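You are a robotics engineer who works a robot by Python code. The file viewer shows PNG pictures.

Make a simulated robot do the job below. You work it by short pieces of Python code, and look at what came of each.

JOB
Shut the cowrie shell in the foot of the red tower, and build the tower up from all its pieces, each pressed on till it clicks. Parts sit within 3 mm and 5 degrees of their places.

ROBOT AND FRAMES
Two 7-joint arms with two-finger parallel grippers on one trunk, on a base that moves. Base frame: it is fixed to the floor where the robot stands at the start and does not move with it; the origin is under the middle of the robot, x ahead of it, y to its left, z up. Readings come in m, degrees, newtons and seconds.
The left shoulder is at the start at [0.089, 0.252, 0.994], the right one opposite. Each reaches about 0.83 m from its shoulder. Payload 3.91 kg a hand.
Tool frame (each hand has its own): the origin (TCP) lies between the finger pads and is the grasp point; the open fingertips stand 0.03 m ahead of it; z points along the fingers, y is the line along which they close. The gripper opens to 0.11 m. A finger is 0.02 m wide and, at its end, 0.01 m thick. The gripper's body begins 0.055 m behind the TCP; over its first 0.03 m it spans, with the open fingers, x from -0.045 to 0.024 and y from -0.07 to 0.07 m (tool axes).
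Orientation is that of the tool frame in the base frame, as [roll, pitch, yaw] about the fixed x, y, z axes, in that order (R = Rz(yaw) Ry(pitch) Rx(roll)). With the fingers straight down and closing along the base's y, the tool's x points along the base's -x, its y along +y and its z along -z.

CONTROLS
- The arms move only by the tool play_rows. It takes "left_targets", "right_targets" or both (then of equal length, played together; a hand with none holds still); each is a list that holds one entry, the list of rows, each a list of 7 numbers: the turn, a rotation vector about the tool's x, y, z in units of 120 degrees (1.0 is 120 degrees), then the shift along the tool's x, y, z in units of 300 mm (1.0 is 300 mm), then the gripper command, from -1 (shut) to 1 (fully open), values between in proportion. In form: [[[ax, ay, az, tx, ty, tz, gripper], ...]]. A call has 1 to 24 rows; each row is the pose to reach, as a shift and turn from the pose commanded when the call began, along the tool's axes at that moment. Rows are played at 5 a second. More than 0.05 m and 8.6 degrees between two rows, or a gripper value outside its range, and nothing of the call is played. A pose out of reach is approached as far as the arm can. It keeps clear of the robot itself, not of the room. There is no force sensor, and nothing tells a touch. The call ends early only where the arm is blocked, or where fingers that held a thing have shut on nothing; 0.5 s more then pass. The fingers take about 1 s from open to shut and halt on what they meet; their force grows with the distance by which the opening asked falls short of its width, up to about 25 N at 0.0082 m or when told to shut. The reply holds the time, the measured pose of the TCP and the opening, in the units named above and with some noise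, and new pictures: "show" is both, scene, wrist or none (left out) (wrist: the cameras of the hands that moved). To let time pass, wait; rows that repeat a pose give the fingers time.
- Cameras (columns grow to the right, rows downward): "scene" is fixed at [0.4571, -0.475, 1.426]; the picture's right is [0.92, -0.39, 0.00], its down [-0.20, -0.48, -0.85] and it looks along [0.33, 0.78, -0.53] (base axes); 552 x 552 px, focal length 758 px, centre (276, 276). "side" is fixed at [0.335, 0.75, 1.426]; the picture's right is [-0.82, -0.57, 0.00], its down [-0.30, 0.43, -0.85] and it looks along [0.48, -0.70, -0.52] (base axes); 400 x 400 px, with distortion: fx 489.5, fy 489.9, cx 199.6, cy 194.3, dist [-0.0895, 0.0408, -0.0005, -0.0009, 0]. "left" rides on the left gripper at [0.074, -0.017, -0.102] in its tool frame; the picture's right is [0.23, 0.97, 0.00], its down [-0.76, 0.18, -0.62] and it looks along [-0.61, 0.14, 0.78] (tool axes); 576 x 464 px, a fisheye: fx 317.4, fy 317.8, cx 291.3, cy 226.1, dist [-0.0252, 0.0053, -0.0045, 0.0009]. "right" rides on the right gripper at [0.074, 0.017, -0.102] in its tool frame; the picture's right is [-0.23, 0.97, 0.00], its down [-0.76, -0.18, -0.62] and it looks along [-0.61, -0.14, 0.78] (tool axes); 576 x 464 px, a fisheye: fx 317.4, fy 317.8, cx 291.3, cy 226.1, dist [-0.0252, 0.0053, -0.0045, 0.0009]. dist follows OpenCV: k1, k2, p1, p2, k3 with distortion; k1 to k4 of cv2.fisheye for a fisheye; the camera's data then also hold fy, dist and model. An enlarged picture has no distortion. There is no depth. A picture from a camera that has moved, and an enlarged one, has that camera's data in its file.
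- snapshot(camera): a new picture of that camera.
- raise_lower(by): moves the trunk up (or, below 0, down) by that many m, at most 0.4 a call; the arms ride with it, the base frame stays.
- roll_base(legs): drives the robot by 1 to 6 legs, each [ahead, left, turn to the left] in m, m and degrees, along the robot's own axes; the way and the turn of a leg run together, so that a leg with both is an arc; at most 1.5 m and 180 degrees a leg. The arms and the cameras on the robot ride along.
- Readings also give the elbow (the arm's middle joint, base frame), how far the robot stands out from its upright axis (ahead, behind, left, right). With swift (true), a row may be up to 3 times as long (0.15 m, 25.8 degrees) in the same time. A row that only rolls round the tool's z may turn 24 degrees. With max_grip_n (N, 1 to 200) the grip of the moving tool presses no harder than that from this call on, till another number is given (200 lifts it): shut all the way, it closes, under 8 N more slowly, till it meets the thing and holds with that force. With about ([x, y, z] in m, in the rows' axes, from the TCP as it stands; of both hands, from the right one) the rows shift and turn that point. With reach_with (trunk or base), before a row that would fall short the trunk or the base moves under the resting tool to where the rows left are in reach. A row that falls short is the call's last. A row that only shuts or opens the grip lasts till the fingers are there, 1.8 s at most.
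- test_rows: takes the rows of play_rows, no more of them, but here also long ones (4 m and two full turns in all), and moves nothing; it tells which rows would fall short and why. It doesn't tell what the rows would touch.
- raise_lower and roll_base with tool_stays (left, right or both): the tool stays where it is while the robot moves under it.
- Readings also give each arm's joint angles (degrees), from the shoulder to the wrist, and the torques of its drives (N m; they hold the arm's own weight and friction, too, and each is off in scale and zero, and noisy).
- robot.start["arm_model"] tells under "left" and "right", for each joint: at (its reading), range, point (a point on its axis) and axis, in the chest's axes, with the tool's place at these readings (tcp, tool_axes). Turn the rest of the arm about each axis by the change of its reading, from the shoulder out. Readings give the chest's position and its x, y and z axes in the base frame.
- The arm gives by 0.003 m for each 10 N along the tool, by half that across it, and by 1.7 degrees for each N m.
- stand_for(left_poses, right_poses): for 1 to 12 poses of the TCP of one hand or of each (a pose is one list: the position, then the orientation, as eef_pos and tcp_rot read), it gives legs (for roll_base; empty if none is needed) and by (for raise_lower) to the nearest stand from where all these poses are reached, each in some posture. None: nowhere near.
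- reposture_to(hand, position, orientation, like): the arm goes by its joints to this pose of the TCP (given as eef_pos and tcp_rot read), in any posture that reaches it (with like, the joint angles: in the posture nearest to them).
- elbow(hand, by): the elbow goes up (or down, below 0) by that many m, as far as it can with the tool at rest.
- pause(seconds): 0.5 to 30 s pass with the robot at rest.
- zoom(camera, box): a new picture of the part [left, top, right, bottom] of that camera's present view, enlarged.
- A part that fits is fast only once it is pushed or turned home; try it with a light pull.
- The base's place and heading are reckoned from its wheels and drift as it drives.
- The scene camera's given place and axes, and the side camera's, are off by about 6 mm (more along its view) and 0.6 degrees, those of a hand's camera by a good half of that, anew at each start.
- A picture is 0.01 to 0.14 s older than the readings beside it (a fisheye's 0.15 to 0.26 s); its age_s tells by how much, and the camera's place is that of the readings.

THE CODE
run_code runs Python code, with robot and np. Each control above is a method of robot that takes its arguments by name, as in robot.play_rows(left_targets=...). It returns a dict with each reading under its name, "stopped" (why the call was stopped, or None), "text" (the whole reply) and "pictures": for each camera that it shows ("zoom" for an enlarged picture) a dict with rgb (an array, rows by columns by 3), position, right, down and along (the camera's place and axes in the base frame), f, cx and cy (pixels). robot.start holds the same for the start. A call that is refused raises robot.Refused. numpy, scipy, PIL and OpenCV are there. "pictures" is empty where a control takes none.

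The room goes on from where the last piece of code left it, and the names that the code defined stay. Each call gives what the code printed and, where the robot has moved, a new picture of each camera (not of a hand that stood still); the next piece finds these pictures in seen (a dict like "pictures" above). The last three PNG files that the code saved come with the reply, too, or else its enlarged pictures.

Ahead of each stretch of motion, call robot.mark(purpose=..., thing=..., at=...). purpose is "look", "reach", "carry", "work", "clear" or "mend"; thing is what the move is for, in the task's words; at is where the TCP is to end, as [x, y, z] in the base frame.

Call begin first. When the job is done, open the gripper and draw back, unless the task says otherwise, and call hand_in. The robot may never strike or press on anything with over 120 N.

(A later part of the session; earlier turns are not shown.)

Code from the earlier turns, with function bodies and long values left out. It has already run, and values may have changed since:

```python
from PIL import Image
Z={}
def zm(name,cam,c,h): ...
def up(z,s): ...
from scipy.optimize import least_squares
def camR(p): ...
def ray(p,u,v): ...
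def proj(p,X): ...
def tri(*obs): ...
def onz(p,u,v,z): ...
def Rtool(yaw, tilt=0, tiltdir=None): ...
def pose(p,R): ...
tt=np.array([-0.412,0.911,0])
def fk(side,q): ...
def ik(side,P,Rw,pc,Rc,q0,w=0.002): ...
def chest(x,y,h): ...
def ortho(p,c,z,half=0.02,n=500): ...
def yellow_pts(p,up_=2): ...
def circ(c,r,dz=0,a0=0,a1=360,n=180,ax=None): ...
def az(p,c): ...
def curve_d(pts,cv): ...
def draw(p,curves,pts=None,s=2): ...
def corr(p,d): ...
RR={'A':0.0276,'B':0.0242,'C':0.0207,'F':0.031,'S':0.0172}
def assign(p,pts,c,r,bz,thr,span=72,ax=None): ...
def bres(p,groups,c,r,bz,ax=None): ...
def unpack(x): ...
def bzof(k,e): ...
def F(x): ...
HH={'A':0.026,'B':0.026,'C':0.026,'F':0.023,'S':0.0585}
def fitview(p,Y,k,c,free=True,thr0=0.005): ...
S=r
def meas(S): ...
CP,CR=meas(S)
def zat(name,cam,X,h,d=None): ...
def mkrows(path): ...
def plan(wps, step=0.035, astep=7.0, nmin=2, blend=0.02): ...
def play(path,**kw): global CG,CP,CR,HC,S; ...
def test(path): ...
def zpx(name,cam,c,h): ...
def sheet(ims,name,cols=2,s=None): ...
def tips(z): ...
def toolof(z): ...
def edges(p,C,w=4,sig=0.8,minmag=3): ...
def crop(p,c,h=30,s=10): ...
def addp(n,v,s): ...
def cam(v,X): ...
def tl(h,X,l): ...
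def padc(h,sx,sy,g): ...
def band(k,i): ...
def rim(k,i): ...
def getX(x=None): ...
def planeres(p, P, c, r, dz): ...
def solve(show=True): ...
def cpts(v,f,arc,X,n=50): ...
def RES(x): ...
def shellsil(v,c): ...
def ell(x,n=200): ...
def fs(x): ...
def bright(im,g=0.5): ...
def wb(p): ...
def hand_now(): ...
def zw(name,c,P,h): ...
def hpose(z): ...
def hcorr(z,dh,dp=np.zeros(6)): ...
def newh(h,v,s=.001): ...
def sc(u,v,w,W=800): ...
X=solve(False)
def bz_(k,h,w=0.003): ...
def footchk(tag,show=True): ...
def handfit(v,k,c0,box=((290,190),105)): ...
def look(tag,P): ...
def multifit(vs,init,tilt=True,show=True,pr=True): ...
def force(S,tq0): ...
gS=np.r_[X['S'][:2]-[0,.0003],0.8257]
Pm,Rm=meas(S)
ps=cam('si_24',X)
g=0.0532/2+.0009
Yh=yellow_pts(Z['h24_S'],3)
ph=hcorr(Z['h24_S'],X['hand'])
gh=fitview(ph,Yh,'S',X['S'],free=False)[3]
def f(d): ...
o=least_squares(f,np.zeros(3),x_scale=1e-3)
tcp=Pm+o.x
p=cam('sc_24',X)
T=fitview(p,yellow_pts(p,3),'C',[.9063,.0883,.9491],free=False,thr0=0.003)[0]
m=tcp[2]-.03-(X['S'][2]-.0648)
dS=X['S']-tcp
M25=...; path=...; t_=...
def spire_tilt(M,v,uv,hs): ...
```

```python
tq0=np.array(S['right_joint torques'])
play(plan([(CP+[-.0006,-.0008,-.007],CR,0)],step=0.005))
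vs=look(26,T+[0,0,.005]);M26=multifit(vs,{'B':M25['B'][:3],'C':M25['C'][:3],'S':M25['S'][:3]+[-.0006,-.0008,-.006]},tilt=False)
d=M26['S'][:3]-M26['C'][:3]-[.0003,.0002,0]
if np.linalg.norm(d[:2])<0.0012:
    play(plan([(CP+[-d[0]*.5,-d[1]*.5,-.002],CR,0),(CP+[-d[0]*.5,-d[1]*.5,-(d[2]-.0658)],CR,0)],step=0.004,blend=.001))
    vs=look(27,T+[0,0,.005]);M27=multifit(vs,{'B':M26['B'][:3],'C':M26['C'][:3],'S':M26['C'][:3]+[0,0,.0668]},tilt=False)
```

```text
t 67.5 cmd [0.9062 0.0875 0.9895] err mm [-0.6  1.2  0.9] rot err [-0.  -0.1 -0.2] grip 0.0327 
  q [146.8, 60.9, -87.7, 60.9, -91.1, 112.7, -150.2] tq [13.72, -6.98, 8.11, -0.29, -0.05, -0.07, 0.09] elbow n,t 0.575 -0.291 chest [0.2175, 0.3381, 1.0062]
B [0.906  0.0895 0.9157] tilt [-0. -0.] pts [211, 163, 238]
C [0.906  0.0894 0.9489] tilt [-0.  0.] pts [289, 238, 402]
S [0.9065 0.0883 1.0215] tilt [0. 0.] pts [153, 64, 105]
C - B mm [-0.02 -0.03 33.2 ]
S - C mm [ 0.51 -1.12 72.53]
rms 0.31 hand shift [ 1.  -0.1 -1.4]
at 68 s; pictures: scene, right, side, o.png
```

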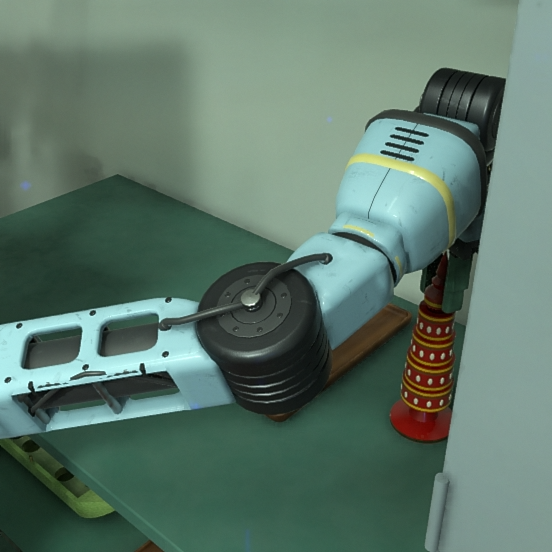

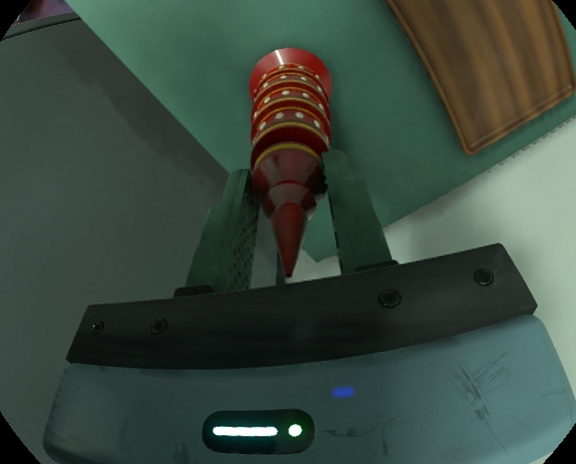

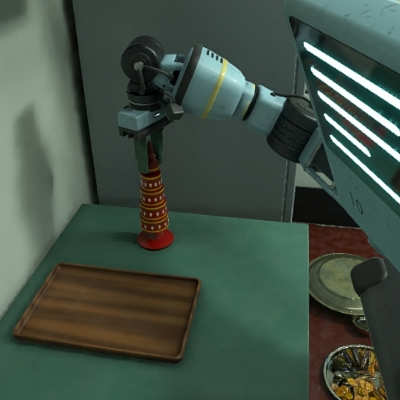

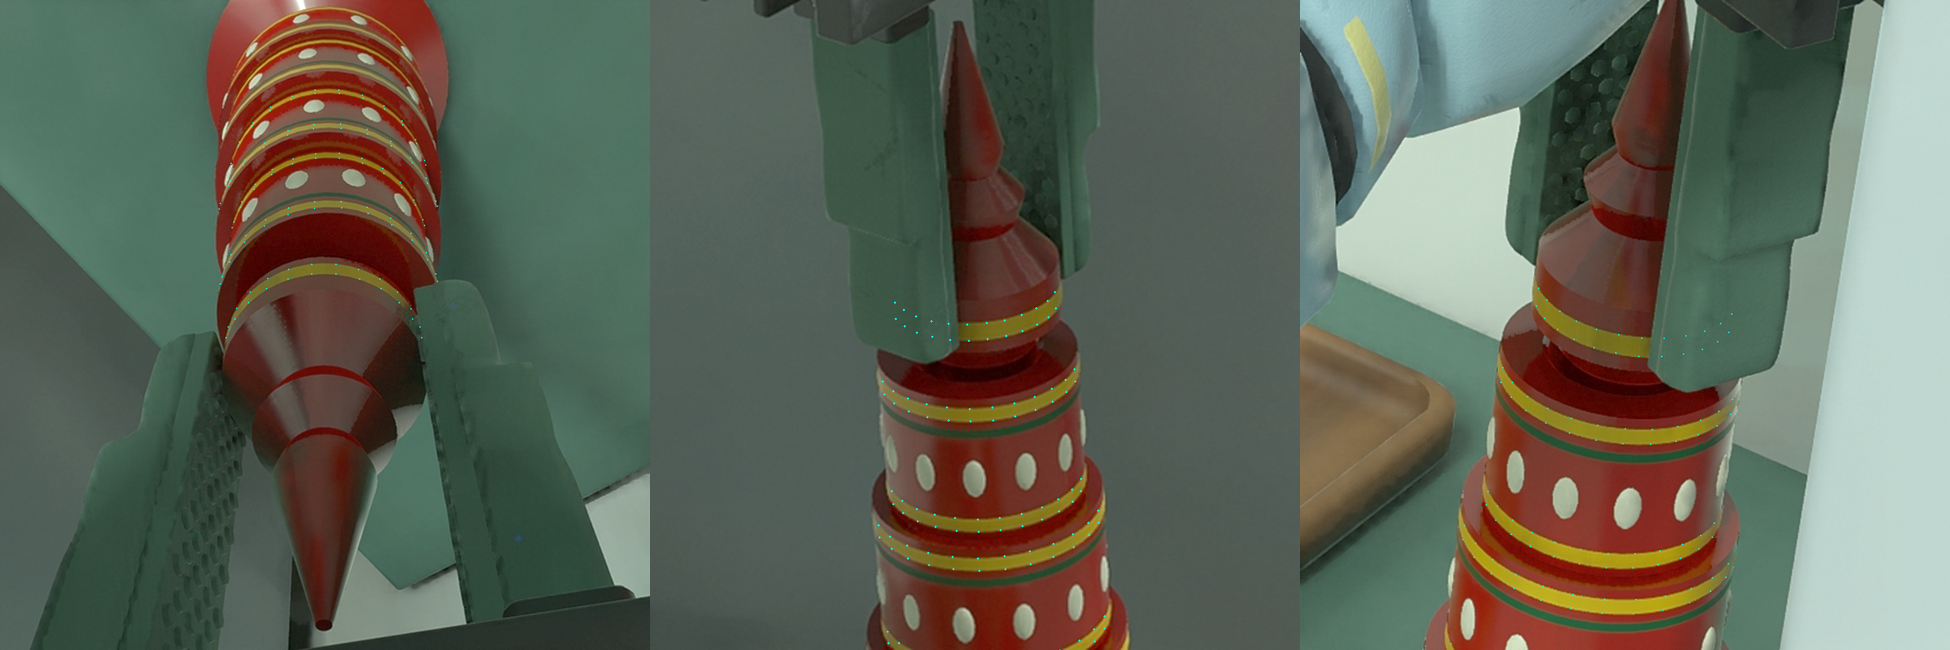

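```python
p0=CP.copy();dx=np.array([-.0002,.0009,0])
play([(p0+dx*.8+[0,0,-.0008],CR,0),(p0+dx+[0,0,-.003],CR,0),(p0+dx+[0,0,-.0055],CR,0),(p0+dx+[0,0,-.0066],CR,0)])
vs=look(27,T+[0,0,.008]);M27=multifit(vs,{'B':M26['B'][:3],'C':M26['C'][:3],'S':M26['C'][:3]+[0,0,.0668]},tilt=False)
```

```text
t 68.5 cmd [0.906  0.0884 0.9829] err mm [0.5 1.2 1. ] rot err [-0.  -0.1 -0.1] grip 0.0327 
  q [146.0, 61.4, -87.7, 61.9, -90.9, 112.0, -149.6] tq [14.91, -5.93, 8.03, 0.28, -0.05, 0.03, 0.19] elbow n,t 0.574 -0.288 chest [0.2176, 0.3381, 1.0062]
B [0.906  0.0894 0.9158] tilt [ 0. -0.] pts [239, 147, 234]
C [0.906  0.0894 0.949 ] tilt [0. 0.] pts [295, 237, 401]
S [0.9061 0.0897 1.0158] tilt [-0.  0.] pts [153, 65, 104]
C - B mm [ 0.01 -0.02 33.19]
S - C mm [ 0.12  0.29 66.77]
rms 0.27 hand shift [ 0.  -0.  -0.1]
at 69 s; pictures: scene, right, side, o.png
```

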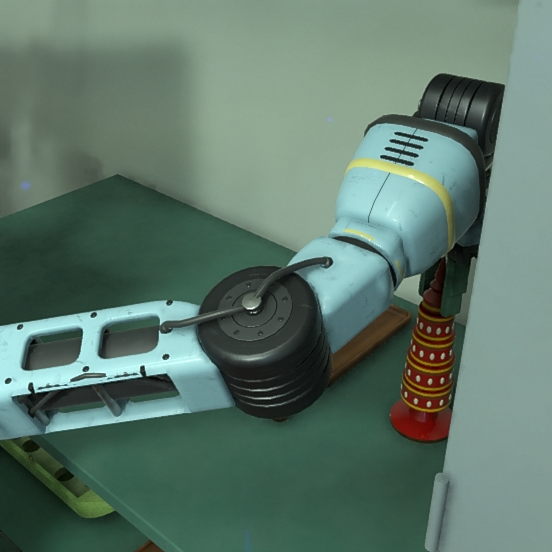

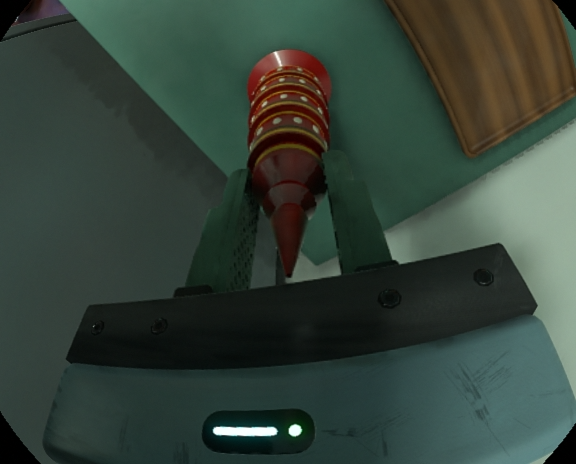

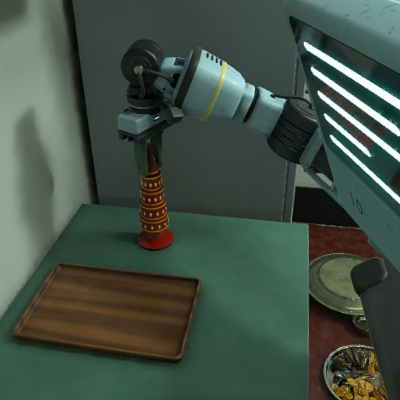

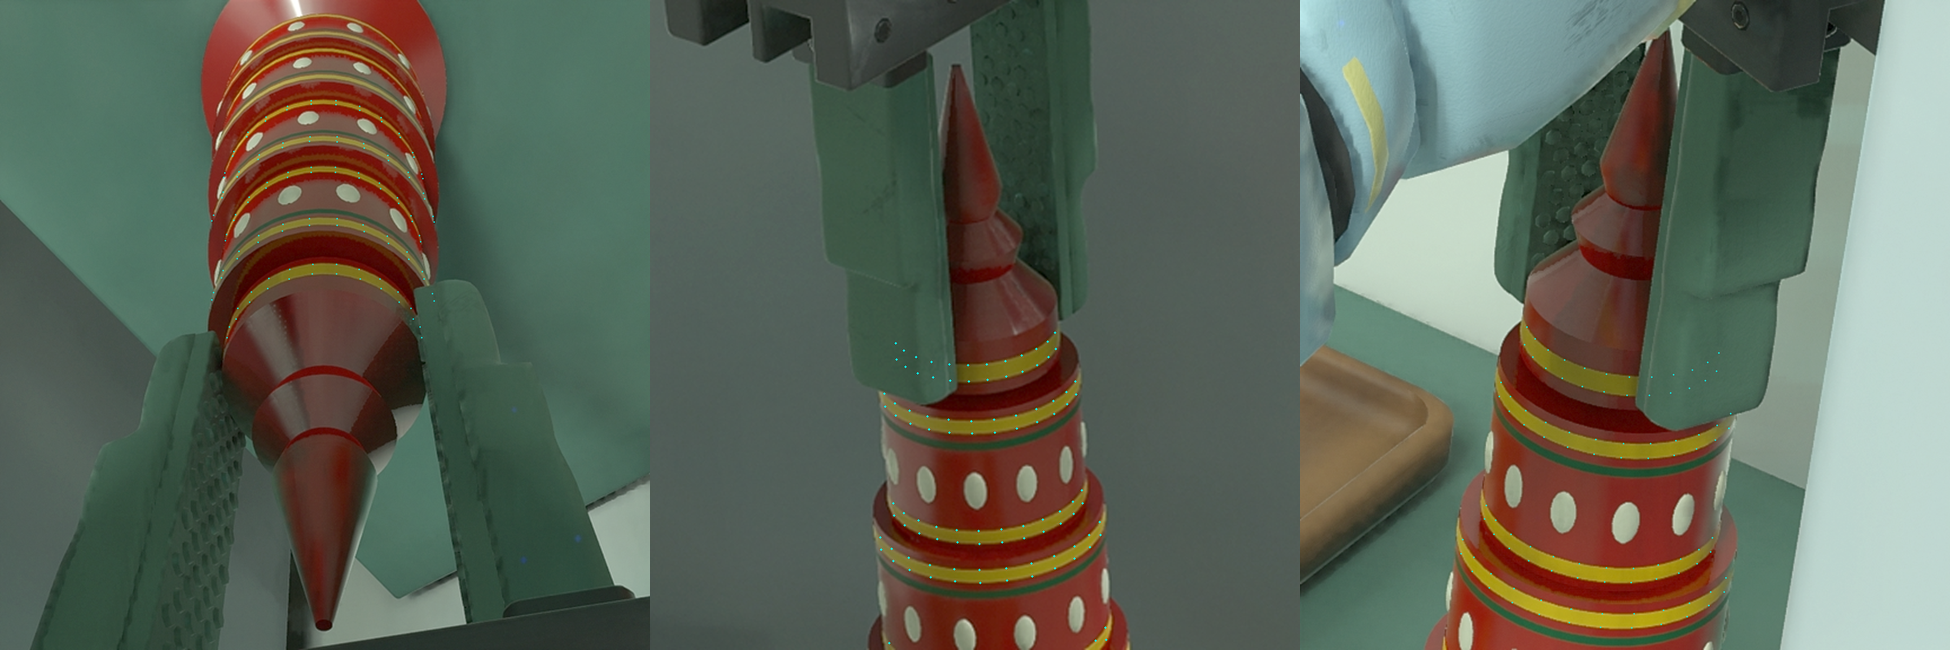

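```python
robot.mark(purpose='work',thing='spire of the red tower',at=(CP-[0,0,.002]).tolist())
play(plan([(CP+[0,0,-.0085],CR,0)],step=0.003));print('force',force(S,tq0))
vs=look(28,T+[0,0,.008]);M28=multifit(vs,{'B':M27['B'][:3],'C':M27['C'][:3],'S':M27['C'][:3]+[0,0,.0652]},tilt=False)
if M28['S'][2]-M28['C'][2]<0.0654:
    play(plan([(CP+[0,0,.012],CR,0)],step=0.005));print('force',force(S,tq0))
    vs=look(29,T+[0,0,.008]);M29=multifit(vs,{k:v[:3]+[0,0,.0015] for k,v in M28.items()},tilt=False)
```

```text
t 69.8 cmd [0.906  0.0884 0.9744] err mm [-0.3  1.4  6. ] rot err [ 0.1 -0.4 -0.1] grip 0.0327 
  q [145.6, 61.7, -87.5, 62.4, -91.0, 111.5, -149.5] tq [8.14, -5.98, 4.41, 0.01, 0.37, 0.01, 0.11] elbow n,t 0.573 -0.29 chest [0.2164, 0.3386, 1.0066]
force [-0.7 -1.5 12.9]
B [0.9054 0.0899 0.9156] tilt [-0. -0.] pts [228, 145, 235]
C [0.9054 0.0899 0.9487] tilt [-0. -0.] pts [298, 236, 392]
S [0.9053 0.0899 1.0134] tilt [-0.  0.] pts [153, 65, 104]
C - B mm [-0.05  0.04 33.14]
S - C mm [-0.02  0.01 64.75]
rms 0.31 hand shift [0.1 0.3 1. ]
t 70.8 cmd [0.906  0.0884 0.9864] err mm [ 1.5  1.6 -1.5] rot err [-0.  -0.1 -0.2] grip 0.0327 
  q [146.1, 61.1, -87.3, 61.3, -91.2, 112.3, -150.0] tq [15.88, -7.13, 8.2, 0.34, -0.14, 0.11, 0.16] elbow n,t 0.577 -0.292 chest [0.2178, 0.337, 1.0061]
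force [-0.6 -0.4 -3.4]
B [0.9067 0.089  0.9189] tilt [-0.  0.] pts [232, 166, 237]
C [0.9068 0.089  0.9521] tilt [-0.  0.] pts [303, 236, 392]
S [0.9069 0.0891 1.0169] tilt [-0.  0.] pts [154, 65, 105]
C - B mm [ 0.12  0.03 33.16]
S - C mm [ 0.03  0.05 64.87]
rms 0.31 hand shift [ 0.3 -1.  -1.1]
at 71 s; pictures: scene, side, o.png
```

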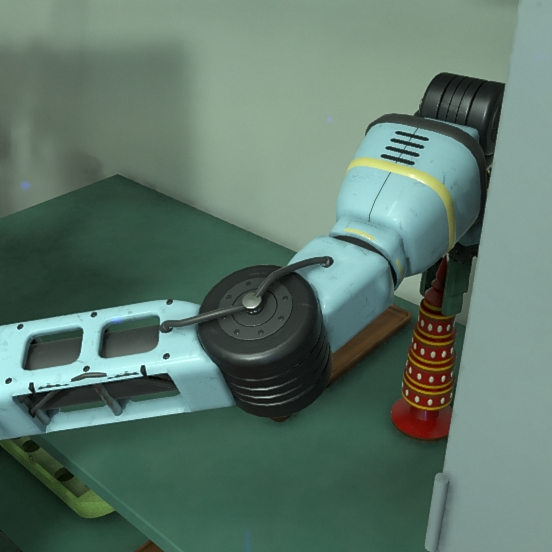

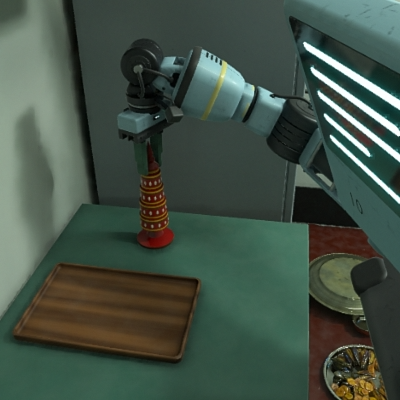

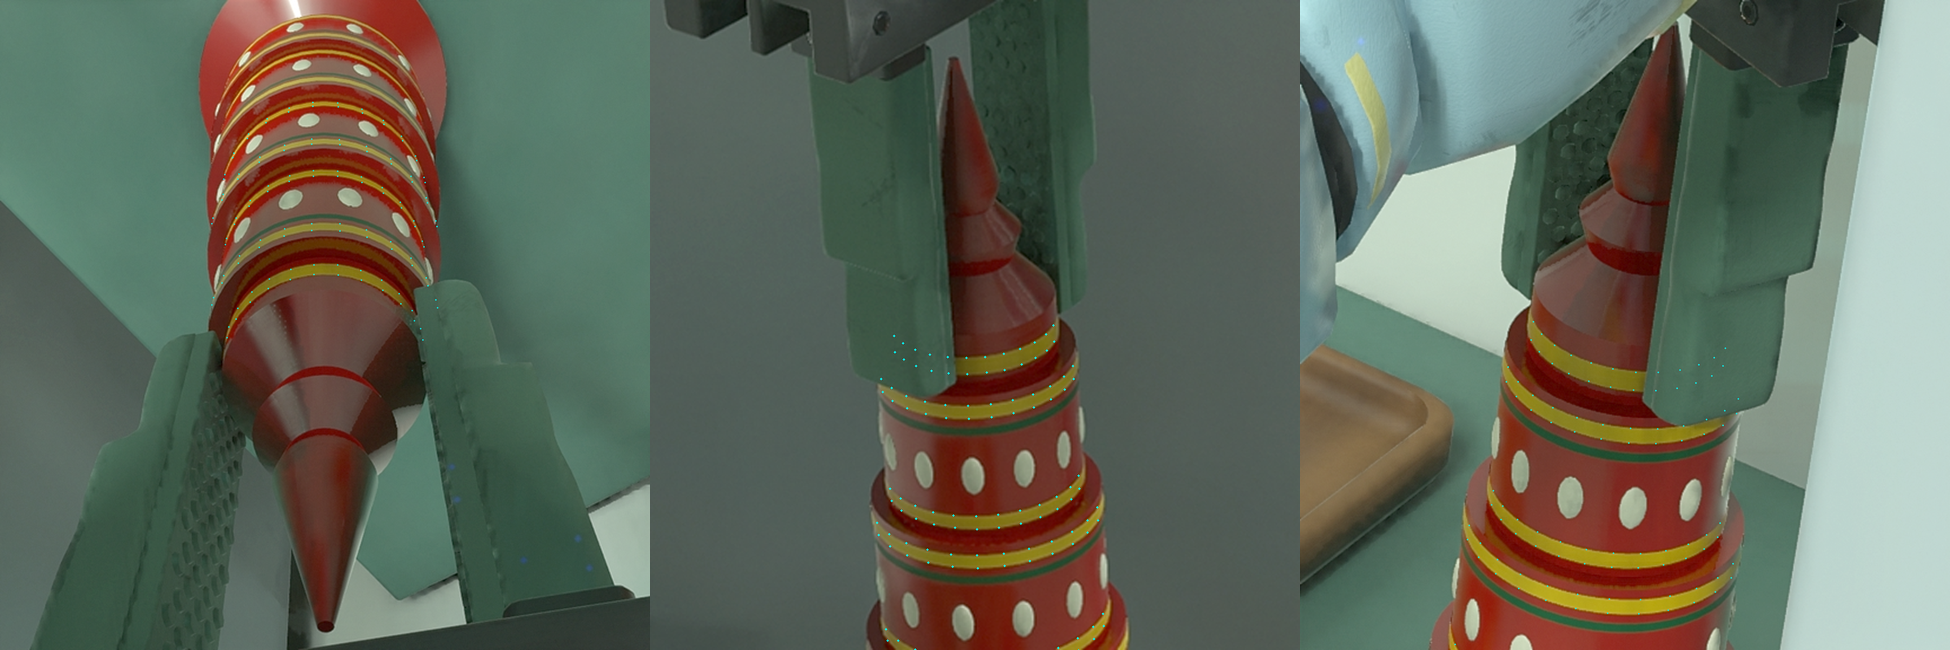

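```python
zw('sc_29f','scene',[.906,.089,.85],50);zw('si_29f','side',[.906,.089,.85],33);multifit(['si_29f','sc_29f'],{'F':np.array([.9063,.089,.8525]),'A':np.array([.9065,.089,.8857])},show=False)
play(plan([(CP+[0,0,-.0053],CR,0)],step=0.004))
end=np.array([0.77,0.20,0.992])
robot.mark(purpose='clear',thing='red tower',at=end.tolist())
play([(CP,CR,0.07)])
path=plan([(CP+[-0.065,0.002,0.008],CR,0.09),(end,CR,0.11)],step=0.025,blend=0.015)
q=np.array(S['right_joint angles']);ts=[]
for P,Rw,_ in path:
    q,e,el=ik('right',P,Rw,np.array(S['chest position']),np.array(S['chest axes']).T,q);ts.append(el@tt)
t_=robot.test_rows(right_targets=mkrows(path))['text'];print(np.round(ts,3),t_)
if 'every row' in t_ and min(ts)>-0.35:
    play(path)
    zw('sc_30','scene',[.906,.089,.895],100);zw('si_30','side',[.906,.089,.895],60)
    c=np.array([.9065,.089,0])
    M30=multifit(['si_30','sc_30'],{k:c+[0,0,z] for k,z in zip('FABCS',(.8495,.8827,.9159,.9491,1.0139))},tilt=False,show=False)
    sheet([bright(Z[v]['rgb'],0.8) for v in('si_30','sc_30')],'o.png',s=750)
```

```text
F [0.9066 0.0887 0.8528] tilt [-0.21  0.3 ] pts [339, 567]
A [0.9067 0.0888 0.8857] tilt [-0.2   0.29] pts [315, 527]
A - F mm [ 0.07  0.12 32.98]
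rms 0.28 hand shift [0. 0. 0.]
t 71.7 cmd [0.906  0.0884 0.9811] err mm [0.5 2.1 0.1] rot err [-0.  -0.1 -0.2] grip 0.0327 
  q [145.6, 61.5, -87.3, 62.4, -91.1, 111.9, -149.4] tq [14.56, -5.89, 8.34, 0.3, -0.04, -0.03, 0.22] elbow n,t 0.574 -0.292 chest [0.2178, 0.3369, 1.0061]
t 72.4 cmd [0.906  0.0884 0.9811] err mm [0.5 2.2 0.2] rot err [-0.  -0.1 -0.2] grip 0.0695 
  q [145.6, 61.5, -87.3, 62.4, -91.1, 111.9, -149.4] tq [15.02, -5.9, 8.19, 0.17, -0.05, 0.1, 0.13] elbow n,t 0.574 -0.292 chest [0.2178, 0.337, 1.0061]
[-0.297 -0.305 -0.315 -0.322 -0.323 -0.321 -0.318 -0.314 -0.31  -0.307 -0.306] every row is in reach
t 75.0 cmd [0.77  0.2   0.992] err mm [-1.4  1.2  0.6] rot err [-0.1  0.1  0. ] grip 0.1095 
  q [148.4, 64.8, -86.2, 99.2, -76.0, 112.1, -112.9] tq [12.84, -6.05, 9.28, -1.53, 0.02, 0.12, 0.1] elbow n,t 0.556 -0.305 chest [0.2172, 0.3386, 1.0059]
F [0.9055 0.0894 0.8498] tilt [-0.  0.] pts [92, 276]
A [0.9054 0.0894 0.8828] tilt [0. 0.] pts [84, 263]
B [0.9054 0.0896 0.9158] tilt [0. 0.] pts [74, 234]
C [0.9054 0.0895 0.949 ] tilt [ 0. -0.] pts [27, 202]
S [0.9012 0.0843 1.0182] tilt [-0.  0.] pts [0, 85]
A - F mm [-0.08 -0.   33.01]
B - A mm [-0.01  0.22 32.97]
C - B mm [-0.01 -0.06 33.2 ]
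S - C mm [-4.16 -5.29 69.29]
rms 0.25 hand shift [0. 0. 0.]
at 75 s; pictures: scene, right, side, o.png
```

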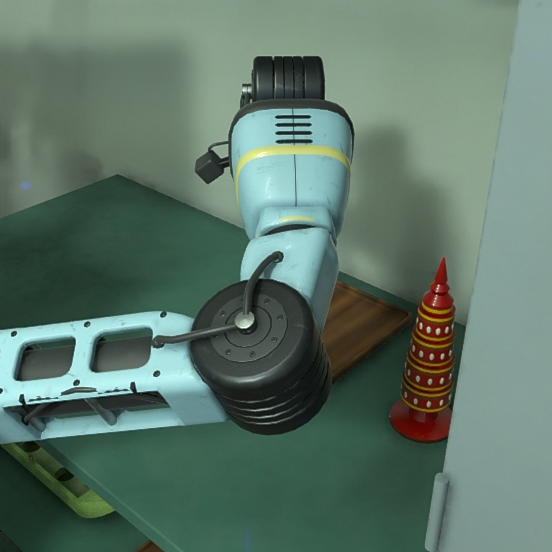

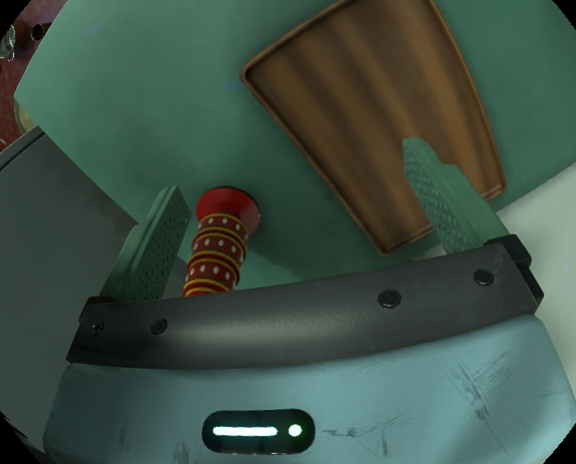

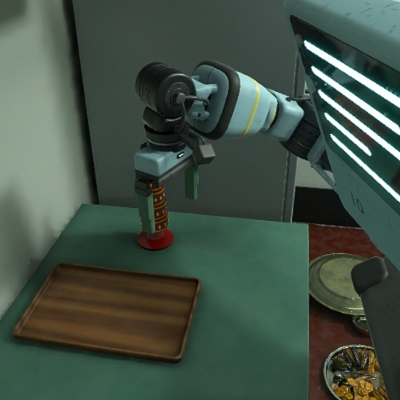

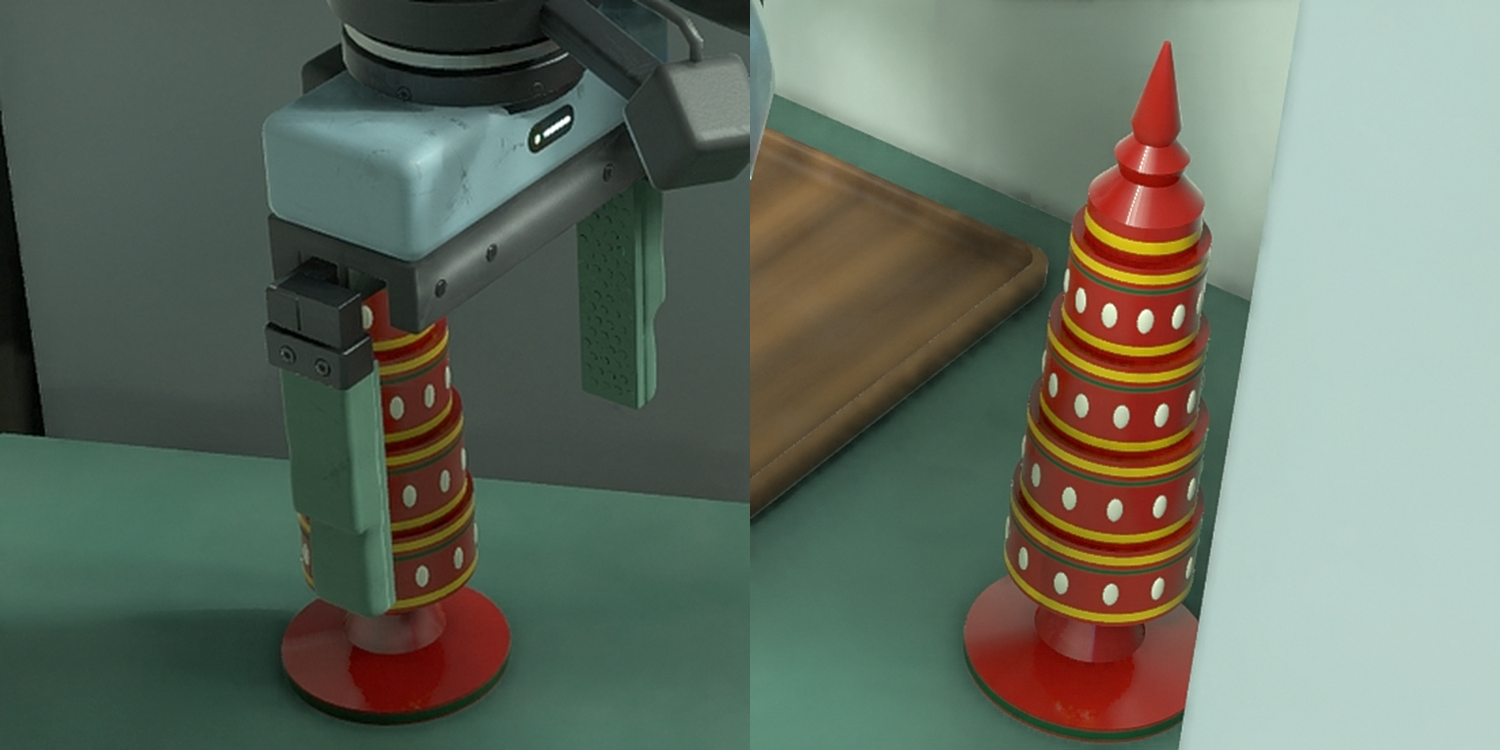

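```python
ex=M30['C'][:3]+[0,0,.0648]
zw('sc_31','scene',ex-[0,0,.045],50);p=cam('sc_31',X)
c_=fitview(p,yellow_pts(p,3),'S',ex,free=False,thr0=0.003)[0];print('spire off expected mm',((c_-ex)*1000).round(2))
a=az(p,ex);Image.fromarray(draw(p,[ex[None]]+[circ(ex,RR['S'],dz,a-70,a+70,14) for dz in bz_('S',HH['S'])])).save('o.png')
```

```text
spire off expected mm [ 0.01 -0.25  0.  ]
at 75 s; pictures: o.png
```

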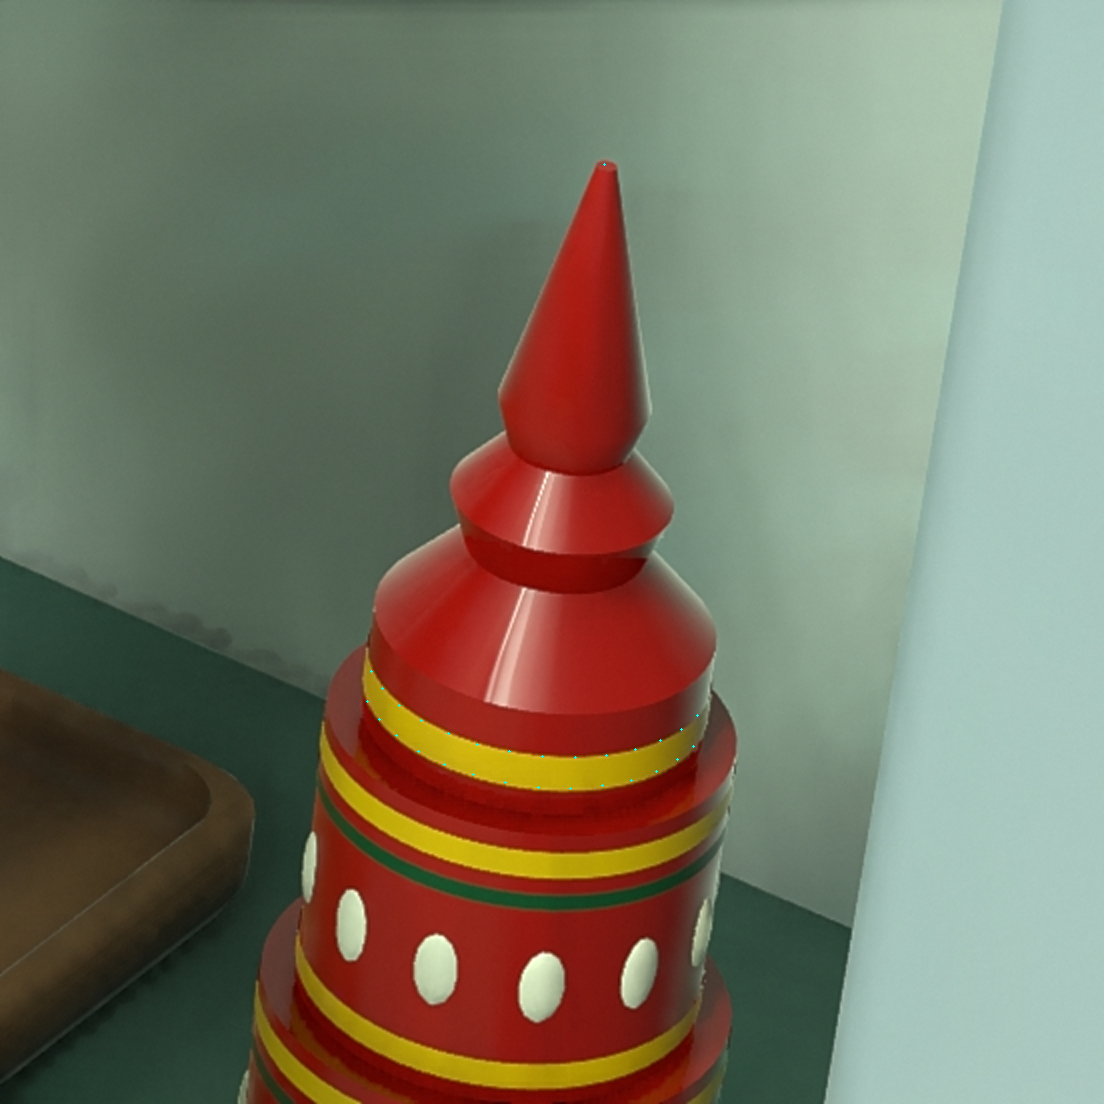

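Request:
hand_in()

```text
Handed in.
```

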